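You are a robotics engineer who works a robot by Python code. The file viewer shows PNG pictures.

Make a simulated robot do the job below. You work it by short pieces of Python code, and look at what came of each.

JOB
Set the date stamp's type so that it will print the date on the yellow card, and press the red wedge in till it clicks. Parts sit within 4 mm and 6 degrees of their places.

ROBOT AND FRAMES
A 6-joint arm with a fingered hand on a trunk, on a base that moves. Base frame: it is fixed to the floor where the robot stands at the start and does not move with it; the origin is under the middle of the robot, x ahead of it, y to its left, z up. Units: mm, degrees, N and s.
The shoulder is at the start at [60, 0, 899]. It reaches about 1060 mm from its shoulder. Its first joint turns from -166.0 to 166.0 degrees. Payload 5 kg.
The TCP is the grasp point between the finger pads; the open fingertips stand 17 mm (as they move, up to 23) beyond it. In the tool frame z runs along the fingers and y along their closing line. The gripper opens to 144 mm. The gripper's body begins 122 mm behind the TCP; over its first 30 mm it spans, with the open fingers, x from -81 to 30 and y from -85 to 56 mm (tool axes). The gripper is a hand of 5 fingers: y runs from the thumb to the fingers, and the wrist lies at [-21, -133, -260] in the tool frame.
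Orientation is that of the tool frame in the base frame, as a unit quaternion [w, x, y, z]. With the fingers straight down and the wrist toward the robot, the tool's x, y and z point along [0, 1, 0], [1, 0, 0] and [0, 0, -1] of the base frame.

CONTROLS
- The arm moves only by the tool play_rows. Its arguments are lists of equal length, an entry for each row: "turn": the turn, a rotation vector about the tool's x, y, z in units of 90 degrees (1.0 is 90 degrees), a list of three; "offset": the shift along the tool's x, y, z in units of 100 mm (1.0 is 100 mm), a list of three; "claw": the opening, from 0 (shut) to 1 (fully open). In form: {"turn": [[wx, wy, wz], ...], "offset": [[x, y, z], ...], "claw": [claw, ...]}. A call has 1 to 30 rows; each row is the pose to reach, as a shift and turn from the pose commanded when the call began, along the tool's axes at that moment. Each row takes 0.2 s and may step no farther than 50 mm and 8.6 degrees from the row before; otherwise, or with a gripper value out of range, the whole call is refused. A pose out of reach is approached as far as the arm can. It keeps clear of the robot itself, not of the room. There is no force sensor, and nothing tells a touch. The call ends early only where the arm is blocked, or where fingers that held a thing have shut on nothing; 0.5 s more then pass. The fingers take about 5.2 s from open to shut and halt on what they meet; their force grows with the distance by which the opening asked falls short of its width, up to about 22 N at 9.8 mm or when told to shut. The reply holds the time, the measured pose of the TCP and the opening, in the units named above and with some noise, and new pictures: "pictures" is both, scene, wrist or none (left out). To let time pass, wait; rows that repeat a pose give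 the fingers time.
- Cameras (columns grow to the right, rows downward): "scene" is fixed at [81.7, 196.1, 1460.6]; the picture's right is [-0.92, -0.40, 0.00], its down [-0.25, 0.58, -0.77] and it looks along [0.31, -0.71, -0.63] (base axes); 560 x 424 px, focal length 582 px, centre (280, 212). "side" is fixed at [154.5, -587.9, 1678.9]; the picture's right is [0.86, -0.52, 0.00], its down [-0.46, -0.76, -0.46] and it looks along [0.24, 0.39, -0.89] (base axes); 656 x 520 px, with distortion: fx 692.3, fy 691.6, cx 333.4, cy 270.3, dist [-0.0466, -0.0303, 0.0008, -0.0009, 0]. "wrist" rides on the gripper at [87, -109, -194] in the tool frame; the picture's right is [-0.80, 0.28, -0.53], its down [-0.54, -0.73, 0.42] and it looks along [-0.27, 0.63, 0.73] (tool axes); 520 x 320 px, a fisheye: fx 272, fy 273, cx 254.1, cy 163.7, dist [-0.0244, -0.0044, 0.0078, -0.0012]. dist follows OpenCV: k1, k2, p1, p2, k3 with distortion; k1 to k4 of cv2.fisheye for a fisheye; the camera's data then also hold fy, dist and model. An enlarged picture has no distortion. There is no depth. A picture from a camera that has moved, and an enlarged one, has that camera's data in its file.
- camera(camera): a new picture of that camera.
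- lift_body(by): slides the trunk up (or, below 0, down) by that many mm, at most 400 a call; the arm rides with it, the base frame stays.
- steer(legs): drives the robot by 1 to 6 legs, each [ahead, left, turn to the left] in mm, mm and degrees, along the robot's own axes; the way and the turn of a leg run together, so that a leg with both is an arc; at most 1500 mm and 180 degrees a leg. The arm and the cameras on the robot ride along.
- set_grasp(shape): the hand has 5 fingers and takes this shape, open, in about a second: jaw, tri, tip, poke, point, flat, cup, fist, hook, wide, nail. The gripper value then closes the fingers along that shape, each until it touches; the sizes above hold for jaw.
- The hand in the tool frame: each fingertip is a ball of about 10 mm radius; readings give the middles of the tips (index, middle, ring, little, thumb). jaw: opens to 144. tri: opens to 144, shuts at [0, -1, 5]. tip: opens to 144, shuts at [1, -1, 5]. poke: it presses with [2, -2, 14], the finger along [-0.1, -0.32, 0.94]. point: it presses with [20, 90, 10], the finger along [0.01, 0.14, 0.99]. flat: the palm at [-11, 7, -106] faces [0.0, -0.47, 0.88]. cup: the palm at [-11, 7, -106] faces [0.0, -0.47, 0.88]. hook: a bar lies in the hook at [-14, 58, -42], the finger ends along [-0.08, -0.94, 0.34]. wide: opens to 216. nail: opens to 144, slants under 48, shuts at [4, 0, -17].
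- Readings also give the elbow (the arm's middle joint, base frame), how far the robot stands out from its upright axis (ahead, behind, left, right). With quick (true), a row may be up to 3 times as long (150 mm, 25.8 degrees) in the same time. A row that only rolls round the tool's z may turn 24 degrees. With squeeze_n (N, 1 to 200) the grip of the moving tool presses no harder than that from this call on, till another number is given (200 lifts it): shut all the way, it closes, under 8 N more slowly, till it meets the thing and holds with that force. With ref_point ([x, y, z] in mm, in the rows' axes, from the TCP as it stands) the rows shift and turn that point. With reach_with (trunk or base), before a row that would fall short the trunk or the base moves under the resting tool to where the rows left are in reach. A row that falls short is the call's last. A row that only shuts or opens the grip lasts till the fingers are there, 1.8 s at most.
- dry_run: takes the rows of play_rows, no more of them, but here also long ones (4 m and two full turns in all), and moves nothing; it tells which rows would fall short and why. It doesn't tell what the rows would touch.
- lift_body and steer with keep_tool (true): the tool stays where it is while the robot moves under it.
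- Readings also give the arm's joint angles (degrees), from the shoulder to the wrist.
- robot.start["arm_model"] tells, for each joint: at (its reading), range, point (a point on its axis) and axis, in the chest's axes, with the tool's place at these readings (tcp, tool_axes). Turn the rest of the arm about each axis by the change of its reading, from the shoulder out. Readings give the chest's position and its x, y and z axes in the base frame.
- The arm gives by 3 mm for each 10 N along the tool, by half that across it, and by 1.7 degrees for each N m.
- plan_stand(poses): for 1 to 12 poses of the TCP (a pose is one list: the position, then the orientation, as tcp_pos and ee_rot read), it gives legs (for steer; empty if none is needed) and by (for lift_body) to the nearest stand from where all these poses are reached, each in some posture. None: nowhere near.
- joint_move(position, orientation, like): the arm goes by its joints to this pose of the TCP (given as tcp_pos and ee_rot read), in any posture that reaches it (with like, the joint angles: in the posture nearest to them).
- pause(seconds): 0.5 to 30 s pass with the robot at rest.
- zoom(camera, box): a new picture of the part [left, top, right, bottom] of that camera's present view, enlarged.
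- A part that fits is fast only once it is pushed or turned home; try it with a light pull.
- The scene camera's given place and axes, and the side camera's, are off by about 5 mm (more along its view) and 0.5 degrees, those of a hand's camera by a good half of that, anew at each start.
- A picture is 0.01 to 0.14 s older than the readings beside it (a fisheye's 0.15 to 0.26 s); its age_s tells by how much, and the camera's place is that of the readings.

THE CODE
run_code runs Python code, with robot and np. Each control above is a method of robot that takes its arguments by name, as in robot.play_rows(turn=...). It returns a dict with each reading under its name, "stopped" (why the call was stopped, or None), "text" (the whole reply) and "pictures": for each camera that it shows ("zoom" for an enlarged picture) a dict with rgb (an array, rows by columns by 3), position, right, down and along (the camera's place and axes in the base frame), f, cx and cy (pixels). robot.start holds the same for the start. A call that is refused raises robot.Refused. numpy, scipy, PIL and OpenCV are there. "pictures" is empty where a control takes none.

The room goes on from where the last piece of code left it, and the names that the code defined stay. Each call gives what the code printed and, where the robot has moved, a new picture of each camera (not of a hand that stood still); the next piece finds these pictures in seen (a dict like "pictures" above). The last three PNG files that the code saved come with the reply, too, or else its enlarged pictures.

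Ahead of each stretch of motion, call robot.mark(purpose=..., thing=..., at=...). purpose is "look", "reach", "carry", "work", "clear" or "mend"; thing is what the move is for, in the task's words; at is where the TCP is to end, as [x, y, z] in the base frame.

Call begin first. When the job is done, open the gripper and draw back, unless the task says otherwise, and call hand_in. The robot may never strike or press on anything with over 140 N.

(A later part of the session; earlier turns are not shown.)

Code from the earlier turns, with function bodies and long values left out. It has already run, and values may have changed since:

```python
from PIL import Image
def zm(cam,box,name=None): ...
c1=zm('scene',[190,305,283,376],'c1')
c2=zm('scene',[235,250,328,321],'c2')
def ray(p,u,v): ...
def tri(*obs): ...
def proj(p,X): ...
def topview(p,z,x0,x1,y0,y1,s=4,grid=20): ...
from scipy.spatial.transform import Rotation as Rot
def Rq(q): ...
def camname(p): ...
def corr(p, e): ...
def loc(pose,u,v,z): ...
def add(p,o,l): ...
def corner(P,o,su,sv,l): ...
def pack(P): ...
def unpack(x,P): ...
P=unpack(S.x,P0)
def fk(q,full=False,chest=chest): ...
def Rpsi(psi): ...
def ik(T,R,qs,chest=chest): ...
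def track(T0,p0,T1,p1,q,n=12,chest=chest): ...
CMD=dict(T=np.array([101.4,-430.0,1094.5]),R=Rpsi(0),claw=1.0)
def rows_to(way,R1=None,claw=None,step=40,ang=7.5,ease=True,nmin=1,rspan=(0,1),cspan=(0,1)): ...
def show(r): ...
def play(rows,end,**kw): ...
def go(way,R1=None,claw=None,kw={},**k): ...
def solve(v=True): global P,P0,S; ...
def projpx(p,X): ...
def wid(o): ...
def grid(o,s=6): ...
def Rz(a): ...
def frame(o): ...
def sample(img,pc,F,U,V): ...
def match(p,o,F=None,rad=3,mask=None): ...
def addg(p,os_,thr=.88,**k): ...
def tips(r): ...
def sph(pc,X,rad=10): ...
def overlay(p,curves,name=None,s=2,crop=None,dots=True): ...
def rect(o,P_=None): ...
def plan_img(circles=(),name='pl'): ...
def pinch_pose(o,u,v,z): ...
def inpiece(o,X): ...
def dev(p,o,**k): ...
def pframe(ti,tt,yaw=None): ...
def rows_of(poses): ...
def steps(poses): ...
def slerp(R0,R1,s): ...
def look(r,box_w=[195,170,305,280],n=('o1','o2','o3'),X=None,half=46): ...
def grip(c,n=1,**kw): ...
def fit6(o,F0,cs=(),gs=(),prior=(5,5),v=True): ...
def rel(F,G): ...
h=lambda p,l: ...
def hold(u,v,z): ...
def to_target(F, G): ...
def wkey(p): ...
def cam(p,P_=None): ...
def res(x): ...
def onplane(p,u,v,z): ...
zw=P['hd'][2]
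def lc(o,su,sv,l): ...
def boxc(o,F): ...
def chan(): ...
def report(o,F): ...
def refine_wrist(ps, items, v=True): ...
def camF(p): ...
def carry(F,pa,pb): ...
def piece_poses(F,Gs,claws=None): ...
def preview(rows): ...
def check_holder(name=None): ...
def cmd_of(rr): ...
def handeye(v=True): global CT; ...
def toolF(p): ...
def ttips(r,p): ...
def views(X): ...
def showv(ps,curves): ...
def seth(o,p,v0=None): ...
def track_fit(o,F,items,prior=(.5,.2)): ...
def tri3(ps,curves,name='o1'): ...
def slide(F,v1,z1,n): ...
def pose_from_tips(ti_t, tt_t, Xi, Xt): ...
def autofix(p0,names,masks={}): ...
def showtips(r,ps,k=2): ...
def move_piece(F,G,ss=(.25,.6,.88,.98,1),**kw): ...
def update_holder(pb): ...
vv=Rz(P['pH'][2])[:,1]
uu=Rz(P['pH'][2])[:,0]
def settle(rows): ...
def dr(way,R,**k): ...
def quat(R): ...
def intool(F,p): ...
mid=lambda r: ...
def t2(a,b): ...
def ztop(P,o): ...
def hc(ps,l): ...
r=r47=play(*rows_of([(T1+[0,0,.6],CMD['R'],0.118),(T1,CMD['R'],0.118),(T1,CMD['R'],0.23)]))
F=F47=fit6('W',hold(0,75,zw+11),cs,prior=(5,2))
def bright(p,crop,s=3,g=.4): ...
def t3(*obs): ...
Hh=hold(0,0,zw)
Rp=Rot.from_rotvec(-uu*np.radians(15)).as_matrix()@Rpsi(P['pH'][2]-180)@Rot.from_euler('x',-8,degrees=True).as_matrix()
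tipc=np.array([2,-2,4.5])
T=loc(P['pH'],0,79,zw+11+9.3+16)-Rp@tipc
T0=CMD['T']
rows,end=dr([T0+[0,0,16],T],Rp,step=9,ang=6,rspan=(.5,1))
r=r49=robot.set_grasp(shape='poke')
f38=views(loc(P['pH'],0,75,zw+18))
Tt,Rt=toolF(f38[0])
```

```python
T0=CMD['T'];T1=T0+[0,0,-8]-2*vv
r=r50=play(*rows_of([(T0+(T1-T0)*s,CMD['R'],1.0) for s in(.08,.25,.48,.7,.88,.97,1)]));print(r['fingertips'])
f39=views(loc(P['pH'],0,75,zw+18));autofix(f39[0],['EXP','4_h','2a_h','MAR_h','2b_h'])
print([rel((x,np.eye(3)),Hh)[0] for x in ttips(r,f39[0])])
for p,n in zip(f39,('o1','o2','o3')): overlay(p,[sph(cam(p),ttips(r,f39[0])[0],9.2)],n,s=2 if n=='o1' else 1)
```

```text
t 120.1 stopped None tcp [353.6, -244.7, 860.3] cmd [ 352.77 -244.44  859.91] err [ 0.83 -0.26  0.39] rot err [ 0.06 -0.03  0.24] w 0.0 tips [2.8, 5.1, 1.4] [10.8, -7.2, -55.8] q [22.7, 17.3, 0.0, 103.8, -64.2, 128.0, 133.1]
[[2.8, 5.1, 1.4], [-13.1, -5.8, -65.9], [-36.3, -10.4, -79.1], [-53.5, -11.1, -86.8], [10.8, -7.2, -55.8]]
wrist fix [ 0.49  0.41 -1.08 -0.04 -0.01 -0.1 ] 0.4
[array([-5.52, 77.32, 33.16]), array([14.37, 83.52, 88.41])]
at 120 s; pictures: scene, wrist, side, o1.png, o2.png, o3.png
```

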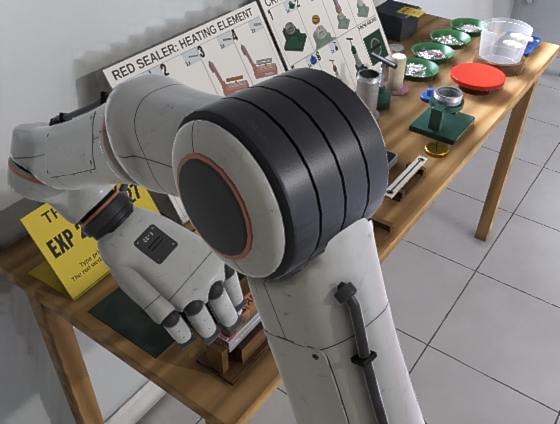

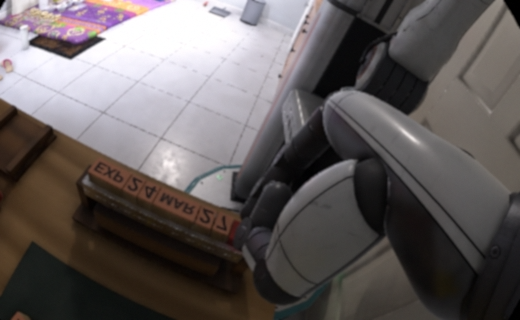

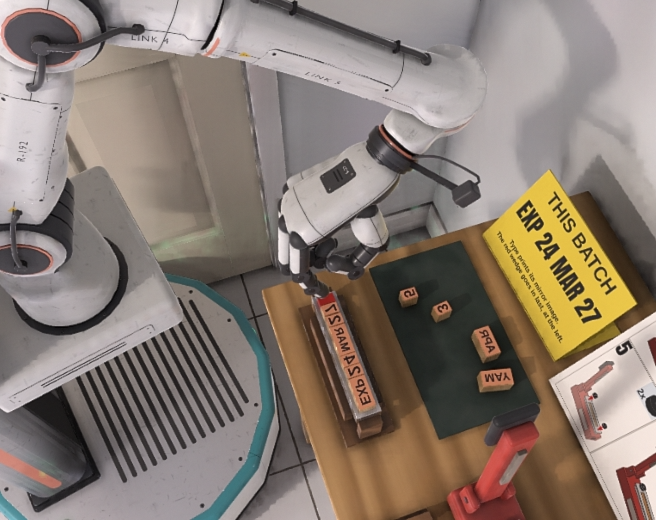

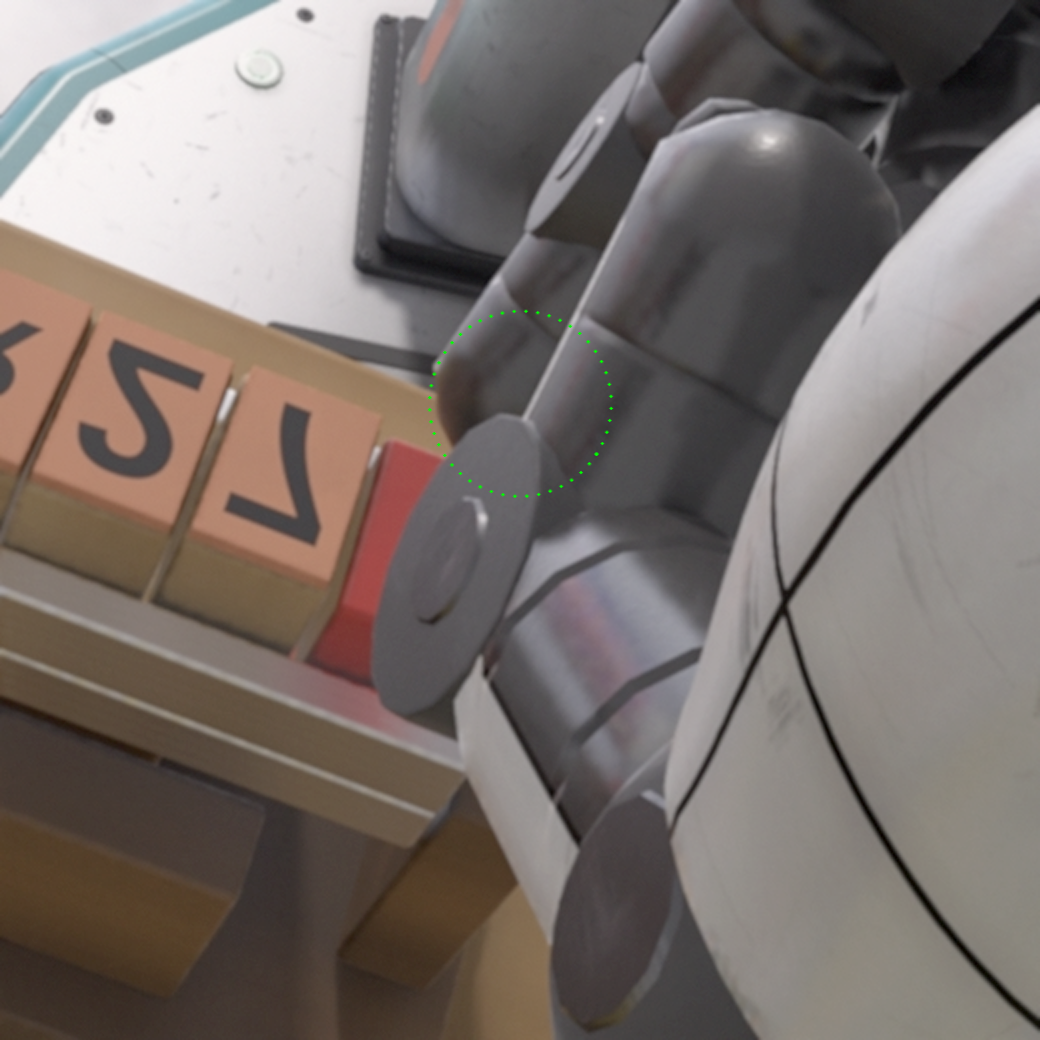

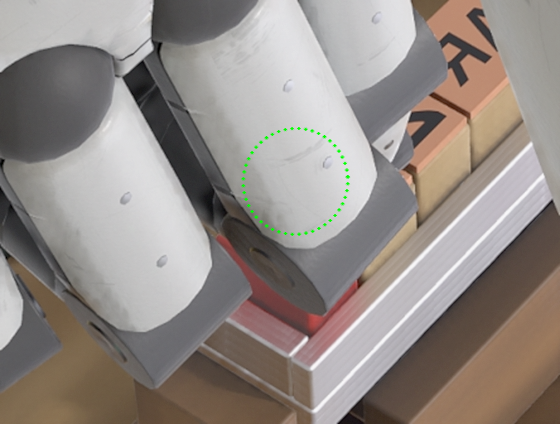

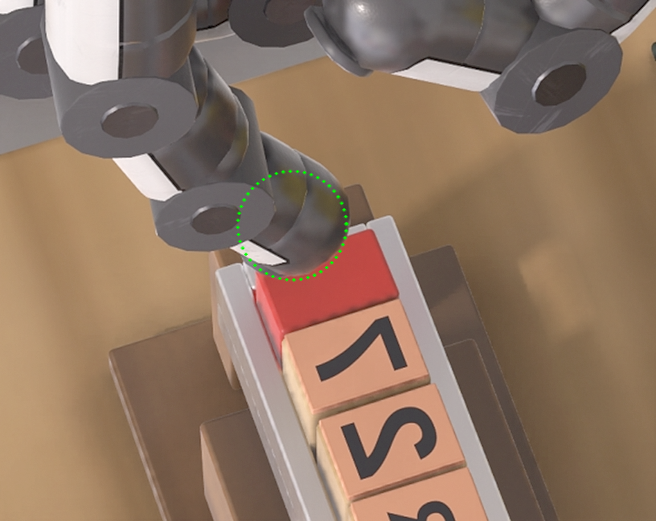

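```python
tip0=rel((ttips(r50,f39[0])[0],np.eye(3)),Hh)[0];Tref=CMD['T'].copy()
def tipto(l,**kw): return play(*rows_of([(Tref+Hh[1]@(np.array(x)-tip0),CMD['R'],1.0) for x in l]),**kw)
def press_look(r):
    ps=views(loc(P['pH'],0,75,zw+14));pa,pb=check_holder()
    print('2a',dev(pb,'2a_h'),'MAR',dev(pa,'MAR_h'),'2b',dev(pa,'2b_h'),'7',dev(pa,'7_h'))
    print('tip',rel((tips(r)[0],np.eye(3)),Hh)[0],rel((ttips(r,ps[0])[0],np.eye(3)),Hh)[0])
    k=zm('side',[305,282,349,317]);overlay(k,boxc('W',F47)[1:2]+chan(),'o1',s=1);overlay(ps[0],[],'o2',s=1);overlay(ps[1],chan(),'o3',s=1)
    return ps,k
robot.mark(purpose='work',thing='red wedge',at=(Tref+Hh[1]@(np.array([0,75.5,10])-tip0)).tolist())
r=r51=tipto([(-3.5,77.4,30.5),(-1,77.6,26.5),(0,77.6,23),(0,77.3,20.6),(0,77,19),(0,76.8,17.8),(0,76.7,17.3)])
ps,k=press_look(r)
```

```text
t 122.1 stopped None tcp [359.4, -246.5, 844.1] cmd [ 358.05 -246.18  844.05] err [ 1.35 -0.32  0.05] rot err [ 0.06 -0.03  0.24] w 0.0 tips [5.4, -6.0, -3.4] [9.2, -4.9, -57.7] q [22.7, 19.2, 0.0, 103.6, -62.4, 125.4, 135.3]
EXP (array([-0.45, -0.04]), -0.27, np.float64(1.0))
2a (array([-1.1 , -0.07]), 0.12, np.float64(1.0)) MAR (array([-0.53,  0.16]), 0.15, np.float64(1.0)) 2b (array([-0.61,  0.03]), -0.44, np.float64(1.0)) 7 (array([ 0.15, -0.31]), -0.57, np.float64(1.0))
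tip [11.95 74.91 20.4 ] [11.14 76.89 20.89]
at 122 s; pictures: scene, wrist, side, o1.png, o2.png, o3.png
```

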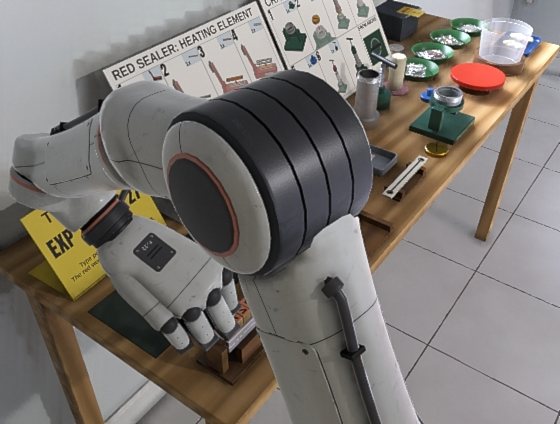

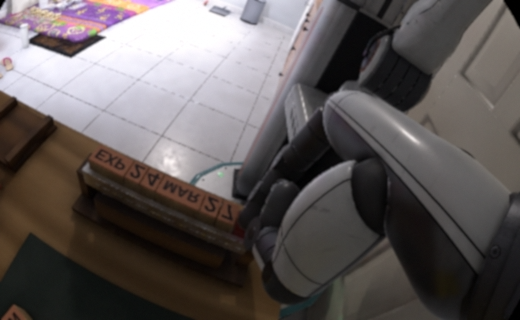

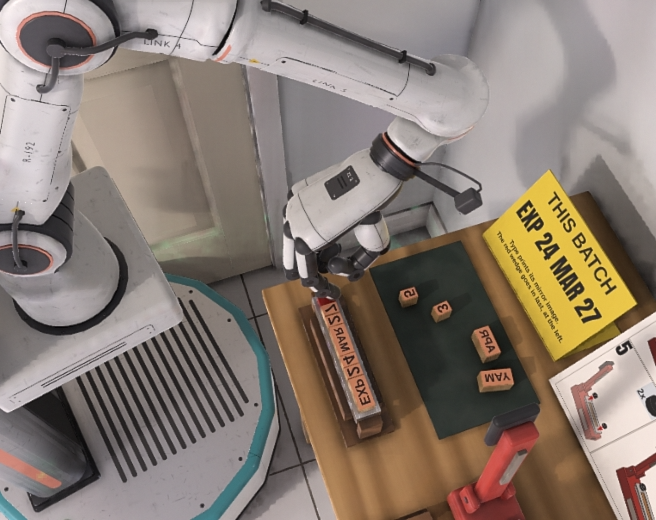

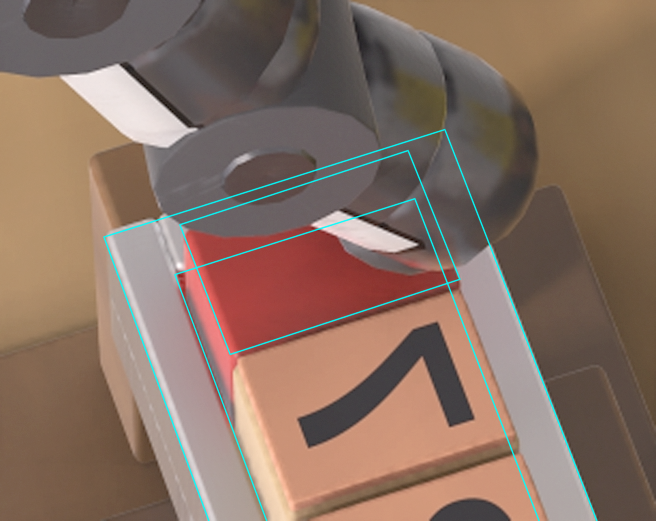

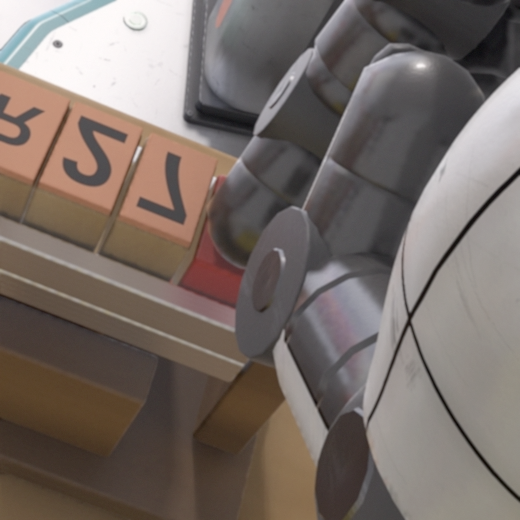

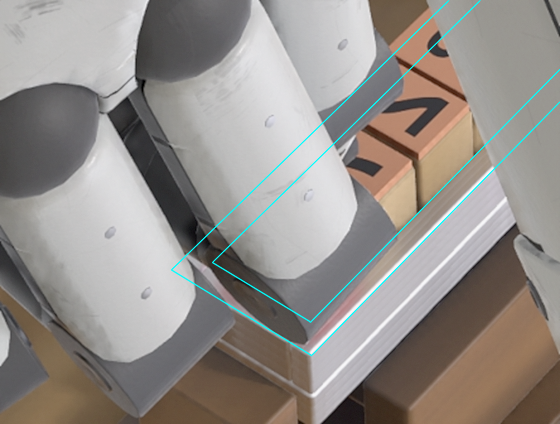

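```python
Rp2=Rot.from_rotvec(-uu*np.radians(14)).as_matrix()@Rpsi(P['pH'][2]-180)@Rot.from_euler('x',4,degrees=True).as_matrix()
print('finger dir',Hh[1].T@Rp2@[.01,.14,.99])
tipp=np.array([20,88.6,0.5])
T=loc(P['pH'],0,80,zw+11+9.3+16)-Rp2@tipp;T0=CMD['T']
rows,end=dr([T0+[0,0,12]+2*vv,T0*.6+T*.4+[0,0,14],T],Rp2,step=18,ang=5,rspan=(.15,1))
rows=settle(rows);assert robot.dry_run(**rows)['text'].startswith('every')
robot.mark(purpose='mend',thing='red wedge',at=T.tolist())
r=r52=play(rows,end)
r=r53=robot.set_grasp(shape='point');print(r['t'],r['fingertips'])
ps,k=press_look(r)
```

```text
finger dir [-0.07 -0.25 -0.97]
9 every row is in reach
t 124.5 stopped None tcp [446.0, -241.2, 865.9] cmd [ 444.84 -242.32  865.5 ] err [1.16 1.12 0.4 ] rot err [-0.25  0.33  0.22] w 0.0 tips [3.2, 6.2, 1.2] [9.2, -4.9, -57.7] q [19.3, 20.0, 0.0, 94.9, -56.9, 119.9, 138.7]
126.1 [[18.9, 94.4, -2.4], [-13.7, -11.3, -73.6], [-34.7, -15.0, -81.6], [-54.1, -15.5, -87.9], [27.1, 47.7, -38.7]]
EXP (array([-0.41, -0.04]), -0.2, np.float64(1.0))
2a (array([-1.08, -0.04]), 0.21, np.float64(1.0)) MAR (array([-0.55,  0.16]), 0.2, np.float64(1.0)) 2b (array([-0.64,  0.03]), -0.39, np.float64(1.0)) 7 (array([ 0.1 , -0.31]), -0.58, np.float64(1.0))
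tip [-4.61 83.2  38.56] [-4.54 83.03 36.34]
at 126 s; pictures: scene, wrist, side, o1.png, o2.png, o3.png
```

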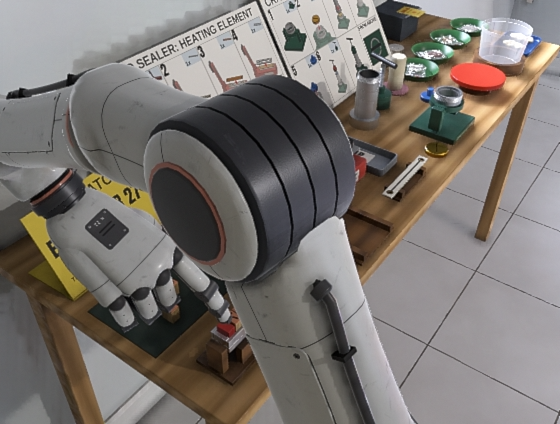

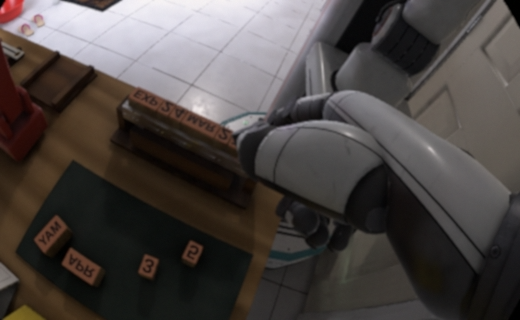

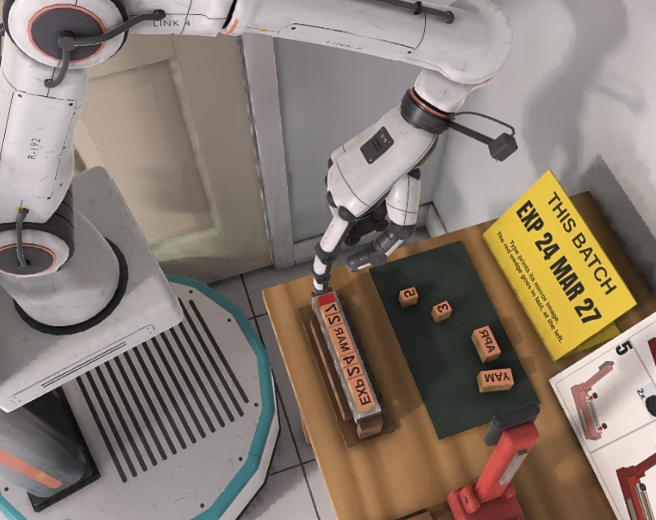

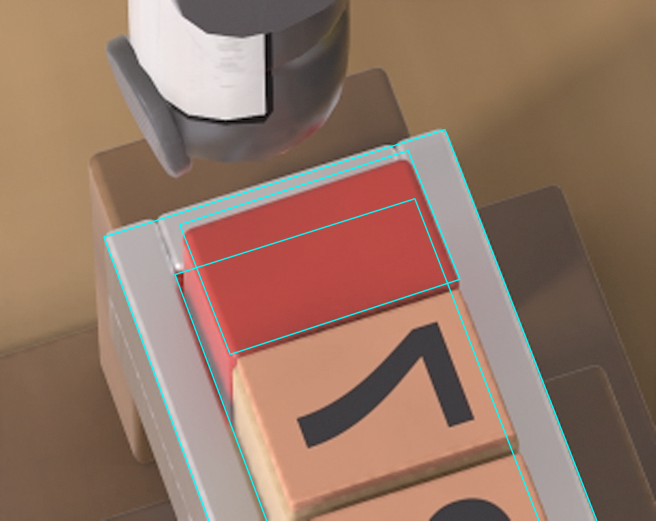

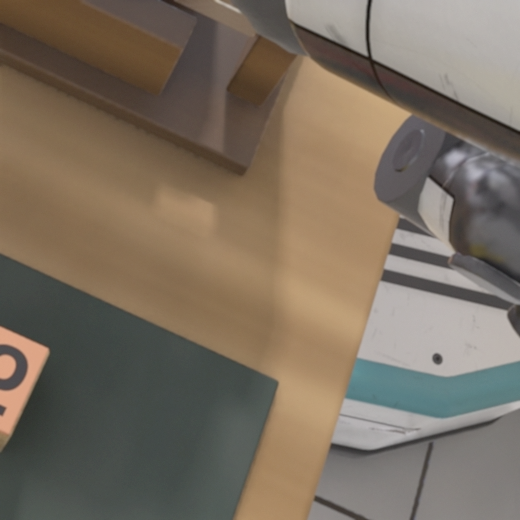

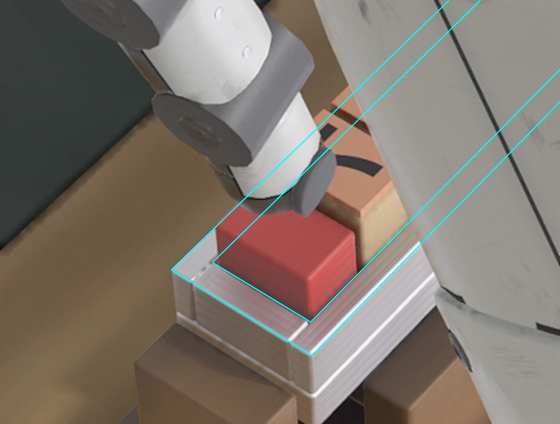

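```python
s=robot.camera(camera='scene');print(s['text'])
Image.fromarray(s['pictures']['scene']['rgb']).resize((1120,848),Image.LANCZOS).save('a1.png')
ps=views(loc(P['pH'],0,75,zw+14))
Image.fromarray(ps[1]['rgb']).save('a2.png');Image.fromarray(ps[2]['rgb']).save('a3.png')
print(Hh)
```

```text
taken
(array([ 337.73, -323.19,  827.55]), array([[ 0.98,  0.2 ,  0.  ],
       [-0.2 ,  0.98, -0.  ],
       [-0.  ,  0.  ,  1.  ]]))
at 126 s; pictures: a1.png, a2.png, a3.png
```

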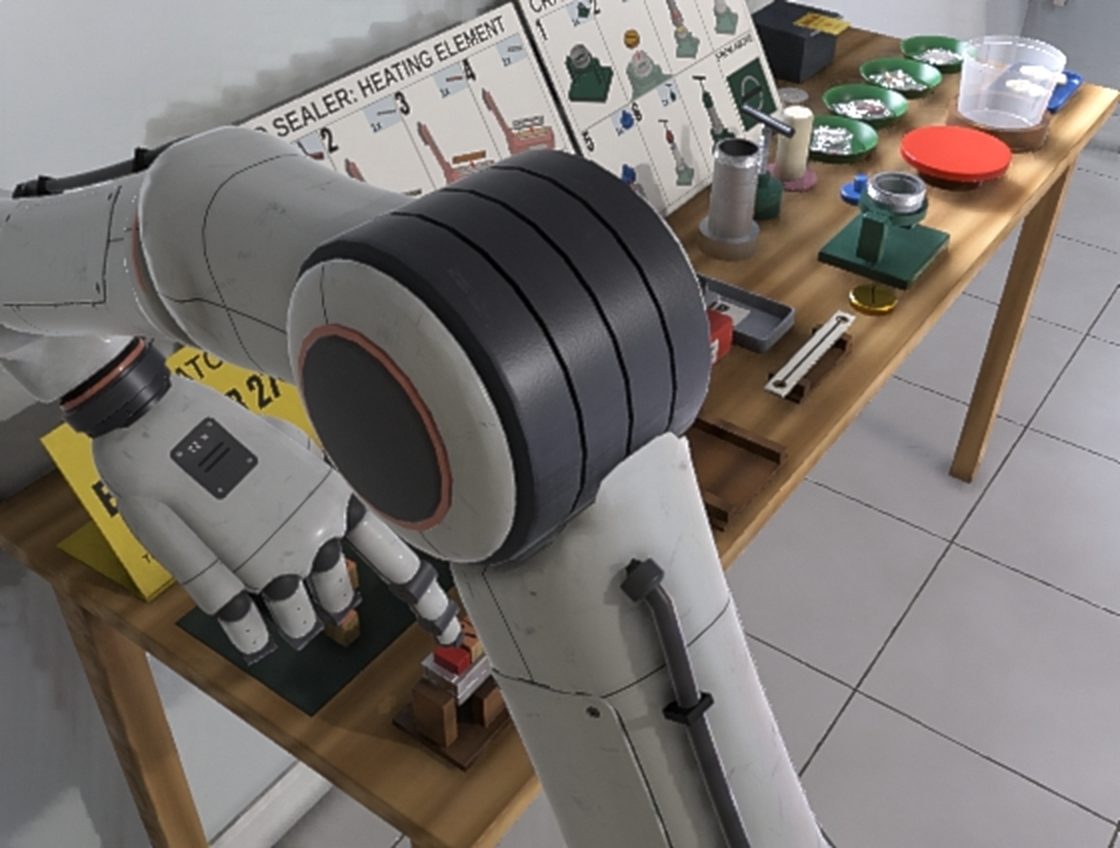

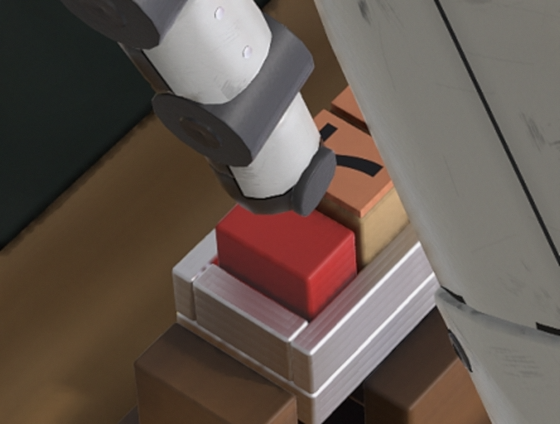

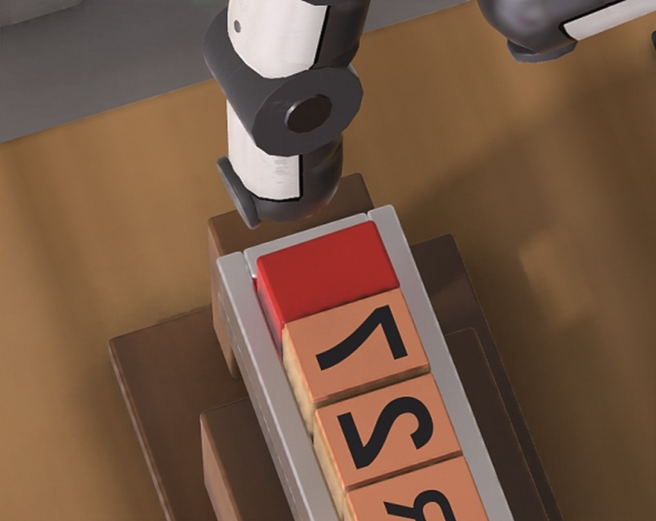

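```python
u,v=proj(cam(robot.start['pictures']['scene']),loc(P['pH'],0,75,zw+8));print(u,v)
boxS=[int(u-23),int(v-17),int(u+23),int(v+18)]
ks=zm('scene',boxS);kd=zm('side',[305,282,349,317])
overlay(ks,boxc('W',F47)[1:2]+chan(),'a1',s=2);overlay(kd,boxc('W',F47)[1:2]+chan(),'a2',s=2)
print(boxS)
```

```text
225.84784003783318 327.227650112865
[202, 310, 248, 345]
at 126 s; pictures: a1.png, a2.png
```

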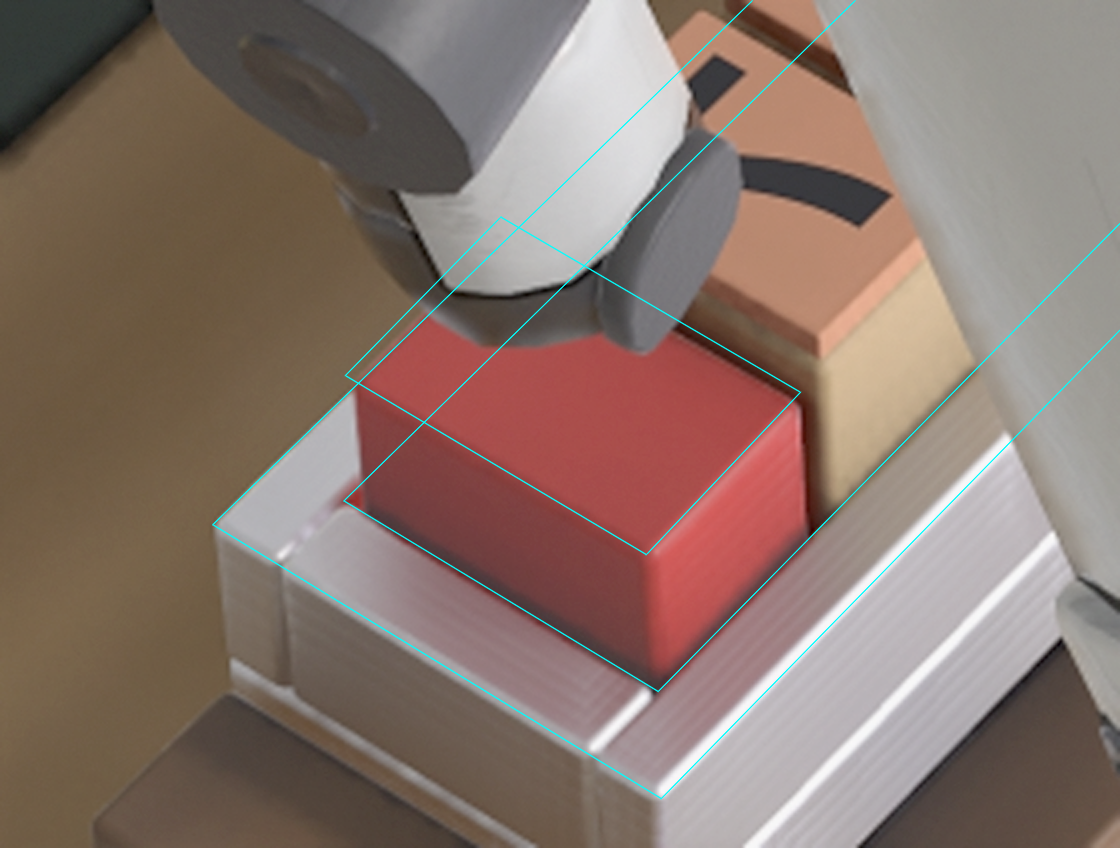

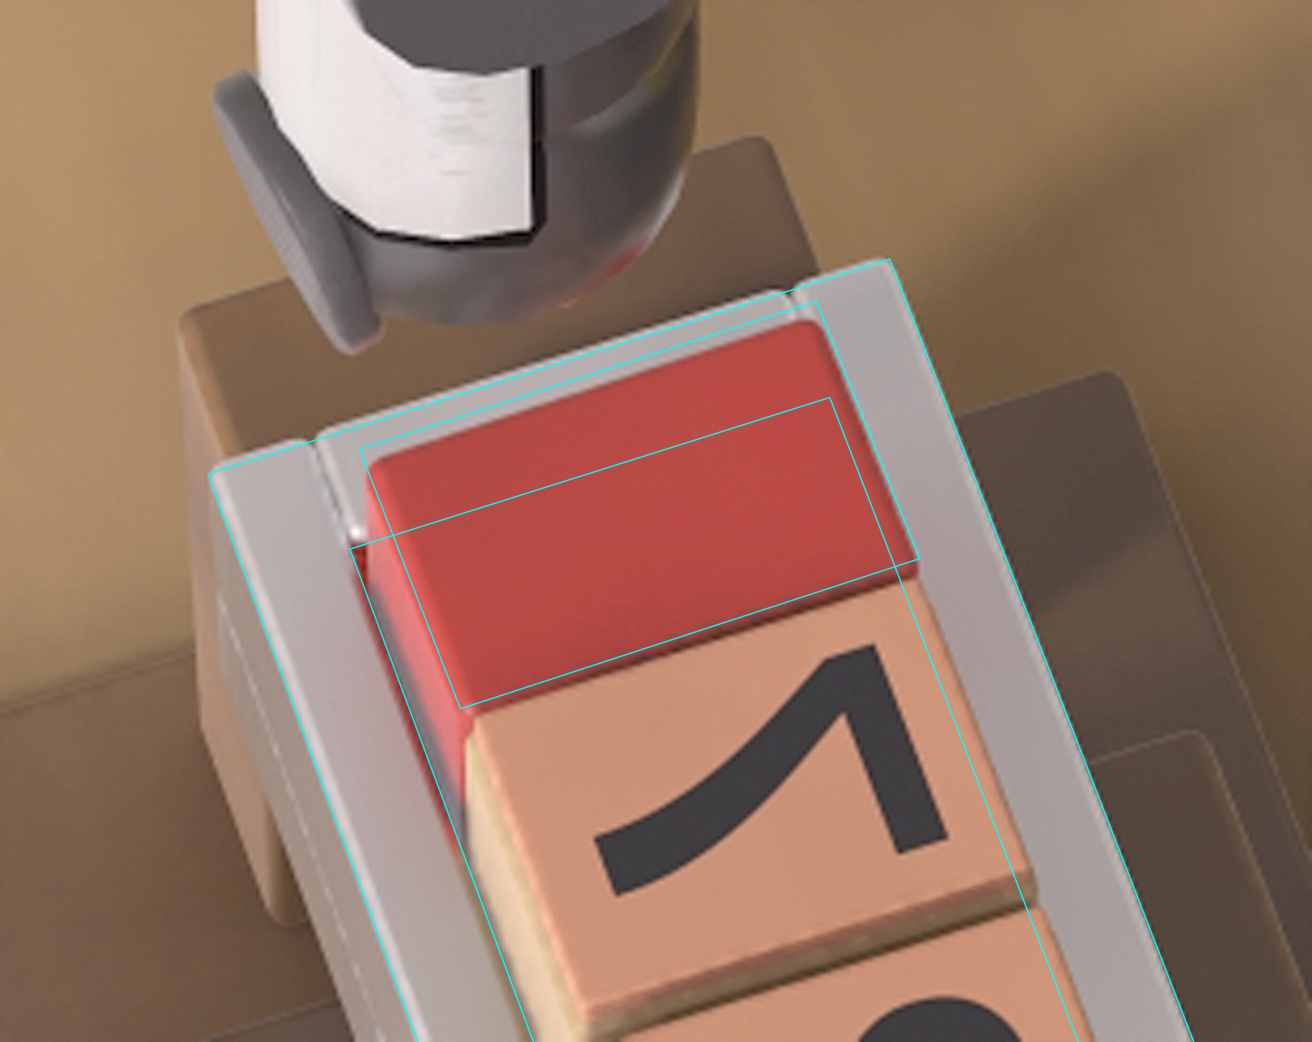

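```python
cs=[(ks,1,1,1,356/2,385/2),(ks,-1,1,1,650/2,556/2),(ks,-1,-1,1,802/2,400/2),(kd,-1,1,1,367/2,463/2),(kd,1,1,1,820/2,315/2),(kd,1,-1,1,920/2,567/2),(kd,-1,-1,1,466/2,714/2)]
F54=fit6('W',F47,cs);report('W',F54);report('W',F47)
print(lc('W',1,1,0),lc('W',1,1,1),P['hd'])
ks_before,kd_before=ks,kd
```

```text
fit rms 1.11 sd [0.06 0.06 0.13 0.98 0.61 0.3 ]
top [ 0.03 75.23 10.65] [-3.16  0.29  0.41]
bottom corners [[10.77, 81.02, -11.11], [10.87, 67.24, -10.35], [-10.93, 67.09, -10.23], [-11.03, 80.87, -10.99]]
top [-0.03 75.49 11.38] [-1.89 -0.24  0.42]
bottom corners [[10.91, 81.76, -10.15], [11.01, 67.97, -9.69], [-10.79, 67.8, -9.78], [-10.89, 81.6, -10.24]]
[ 10.9    6.9  -21.35] [10.9  6.9 -0. ] [ 32.88 176.74 827.55]
at 126 s; pictures: none, as the robot has not moved
```

```python
tip0=np.array([0.,82,35]);Tref=CMD['T'].copy()
robot.mark(purpose='work',thing='red wedge',at=(Tref+Hh[1]@(np.array([0,76,13])-tip0)).round(1).tolist())
r55=tipto([(0,81.5,33),(0,81,31),(0,80.5,29),(0,80.3,28)])
print(r55['fingertips'])
ps,k=press_look(r55)
```

```text
t 127.4 stopped None tcp [444.6, -243.6, 859.8] cmd [ 444.49 -243.99  858.5 ] err [0.11 0.39 1.3 ] rot err [0.09 0.3  0.1 ] w 136.2 tips [18.6, 89.3, 0.3] [26.2, 43.2, -39.1] q [19.5, 20.2, 0.0, 95.6, -56.2, 118.4, 139.5]
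[[18.6, 89.3, 0.3], [-14.1, -9.7, -82.1], [-34.4, -13.9, -89.4], [-52.3, -14.1, -95.3], [26.2, 43.2, -39.1]]
EXP (array([-0.41, -0.04]), -0.2, np.float64(1.0))
2a (array([-1.08, -0.04]), 0.2, np.float64(1.0)) MAR (array([-0.55,  0.16]), 0.2, np.float64(1.0)) 2b (array([-0.64,  0.03]), -0.39, np.float64(1.0)) 7 (array([ 0.11, -0.3 ]), -0.59, np.float64(1.0))
tip [-0.71 80.23 30.32] [-1.24 79.76 29.45]
at 127 s; pictures: scene, wrist, side, o1.png, o2.png, o3.png
```

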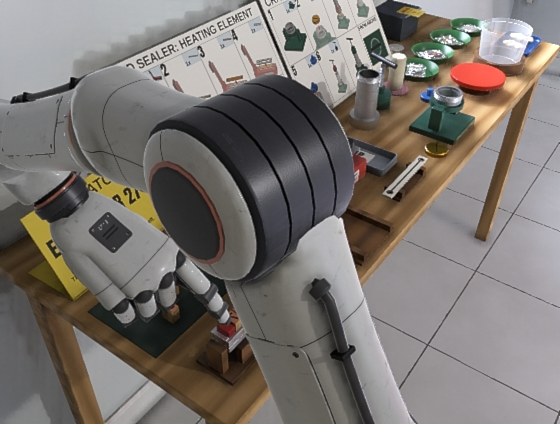

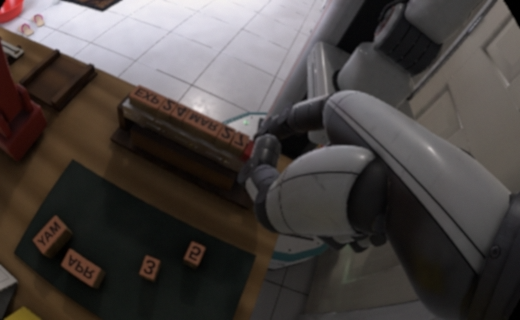

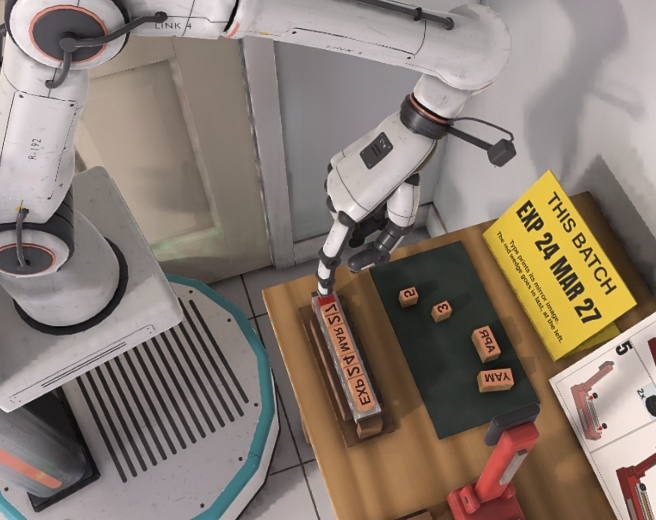

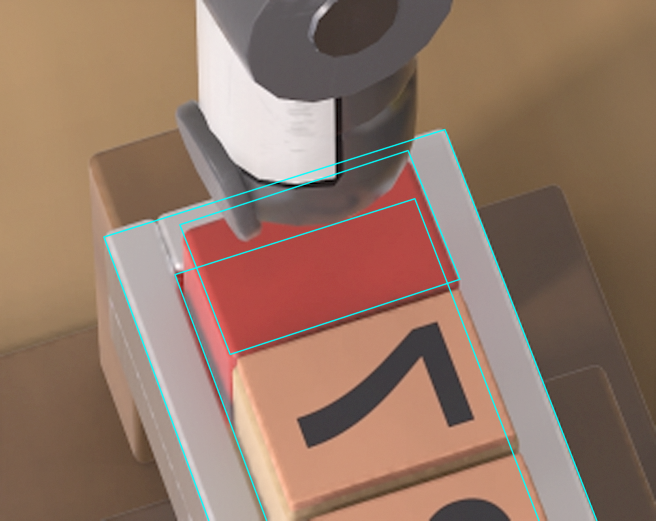

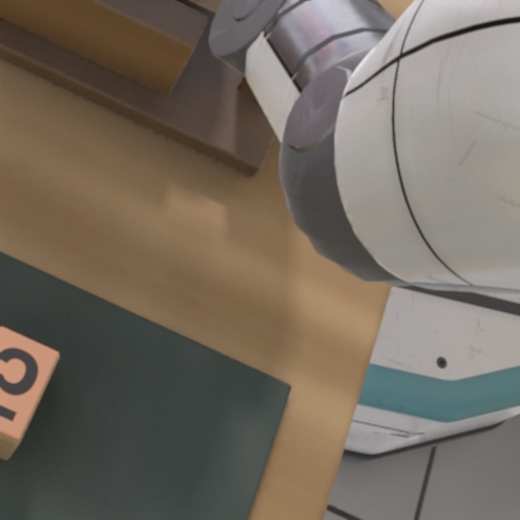

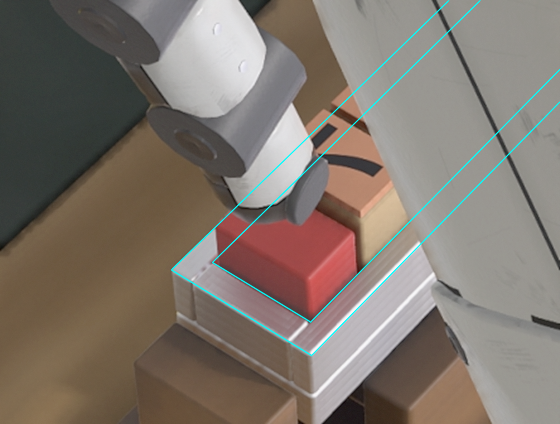

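```python
ks=zm('scene',[196,298,252,340]);kd=zm('side',[300,268,356,312])
X=Hh[0]+Hh[1]@np.array([-1,80,29.8])
def circ(p,X,r):
    d=X-cam(p)['position'] if isinstance(cam(p),dict) else None
    d/=np.linalg.norm(d);a=np.cross(d,[0,0,1]);a/=np.linalg.norm(a);b=np.cross(d,a)
    return np.array([X+r*(np.cos(t)*a+np.sin(t)*b) for t in np.linspace(0,2*np.pi,60)])
overlay(ks,[circ(ks,X,9.5)],'a1',s=2);overlay(kd,[circ(kd,X,9.5)],'a2',s=2)
```

```text
at 127 s; pictures: a1.png, a2.png
```

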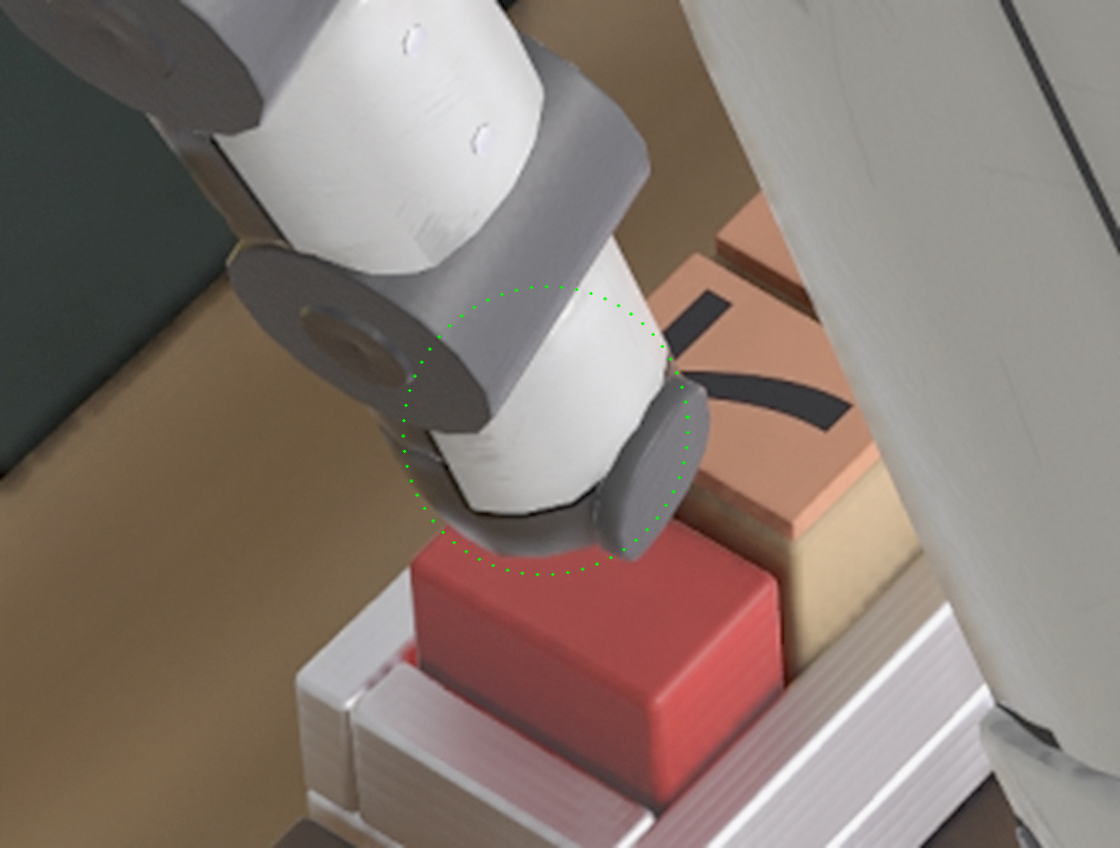

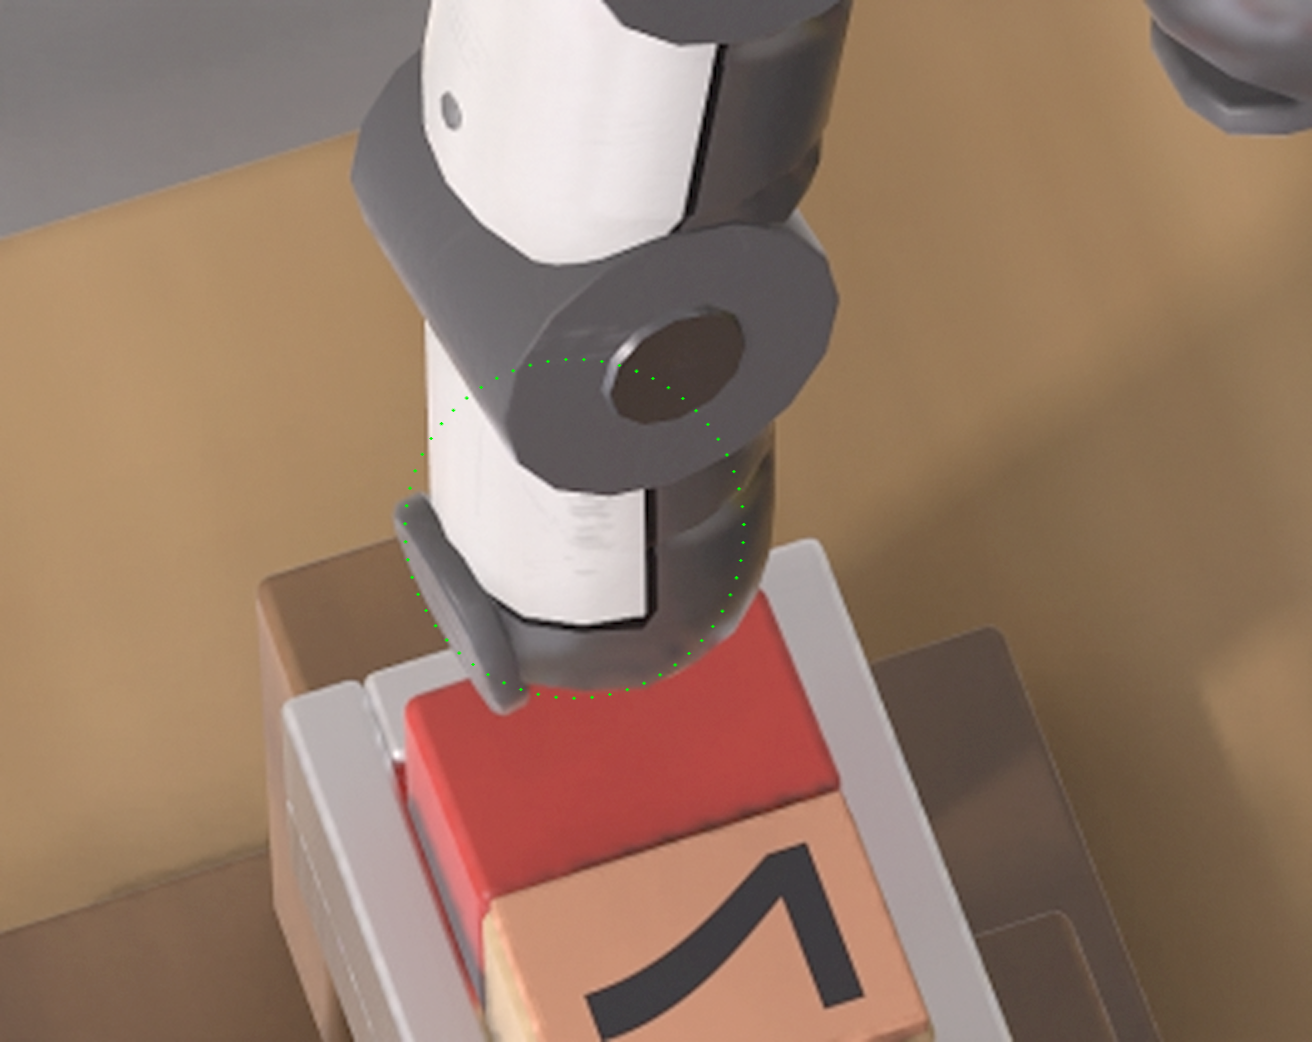

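```python
tip0=np.array([-.2,80,30.2]);Tref=CMD['T'].copy()
r56=tipto([(0,79.2,27),(0,78.4,24),(0,77.8,21.5),(0,77.4,19.5),(0,77,18),(0,76.6,16.5),(0,76.3,15)])
print(r56['fingertips'])
def press_look2(r):
    pa,pb=check_holder()
    print('2a',dev(pb,'2a_h'),'MAR',dev(pa,'MAR_h'),'2b',dev(pa,'2b_h'),'7',dev(pa,'7_h'))
    print('tip',rel((tips(r)[0],np.eye(3)),Hh)[0])
    ks=zm('scene',boxS);kd=zm('side',[305,282,349,317]);kw_=zm('wrist',[215,110,295,190])
    overlay(ks,boxc('W',F54)[1:2]+chan(),'o1',s=2);overlay(kd,boxc('W',F54)[1:2]+chan(),'o2',s=1);overlay(kw_,[],'o3',s=1)
    return ks,kd,kw_
k56=press_look2(r56)
```

```text
t 129.1 stopped None tcp [444.7, -247.2, 845.2] cmd [ 443.93 -247.65  843.3 ] err [0.77 0.45 1.9 ] rot err [-0.62  0.45  0.01] w 0.0 tips [20.0, 88.8, -0.3] [26.2, 43.2, -39.1] q [19.8, 21.7, 0.0, 95.6, -55.6, 117.0, 140.6]
[[20.0, 88.8, -0.3], [-14.1, -9.7, -82.1], [-34.4, -13.9, -89.4], [-52.3, -14.1, -95.3], [26.2, 43.2, -39.1]]
EXP (array([-0.45, -0.04]), -0.2, np.float64(1.0))
2a (array([-1.11, -0.04]), 0.2, np.float64(1.0)) MAR (array([-0.58,  0.16]), 0.2, np.float64(1.0)) 2b (array([-0.67,  0.03]), -0.39, np.float64(1.0)) 7 (array([ 0.08, -0.3 ]), -0.56, np.float64(0.99))
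tip [ 0.53 75.67 17.84]
at 129 s; pictures: scene, wrist, side, o1.png, o2.png, o3.png
```

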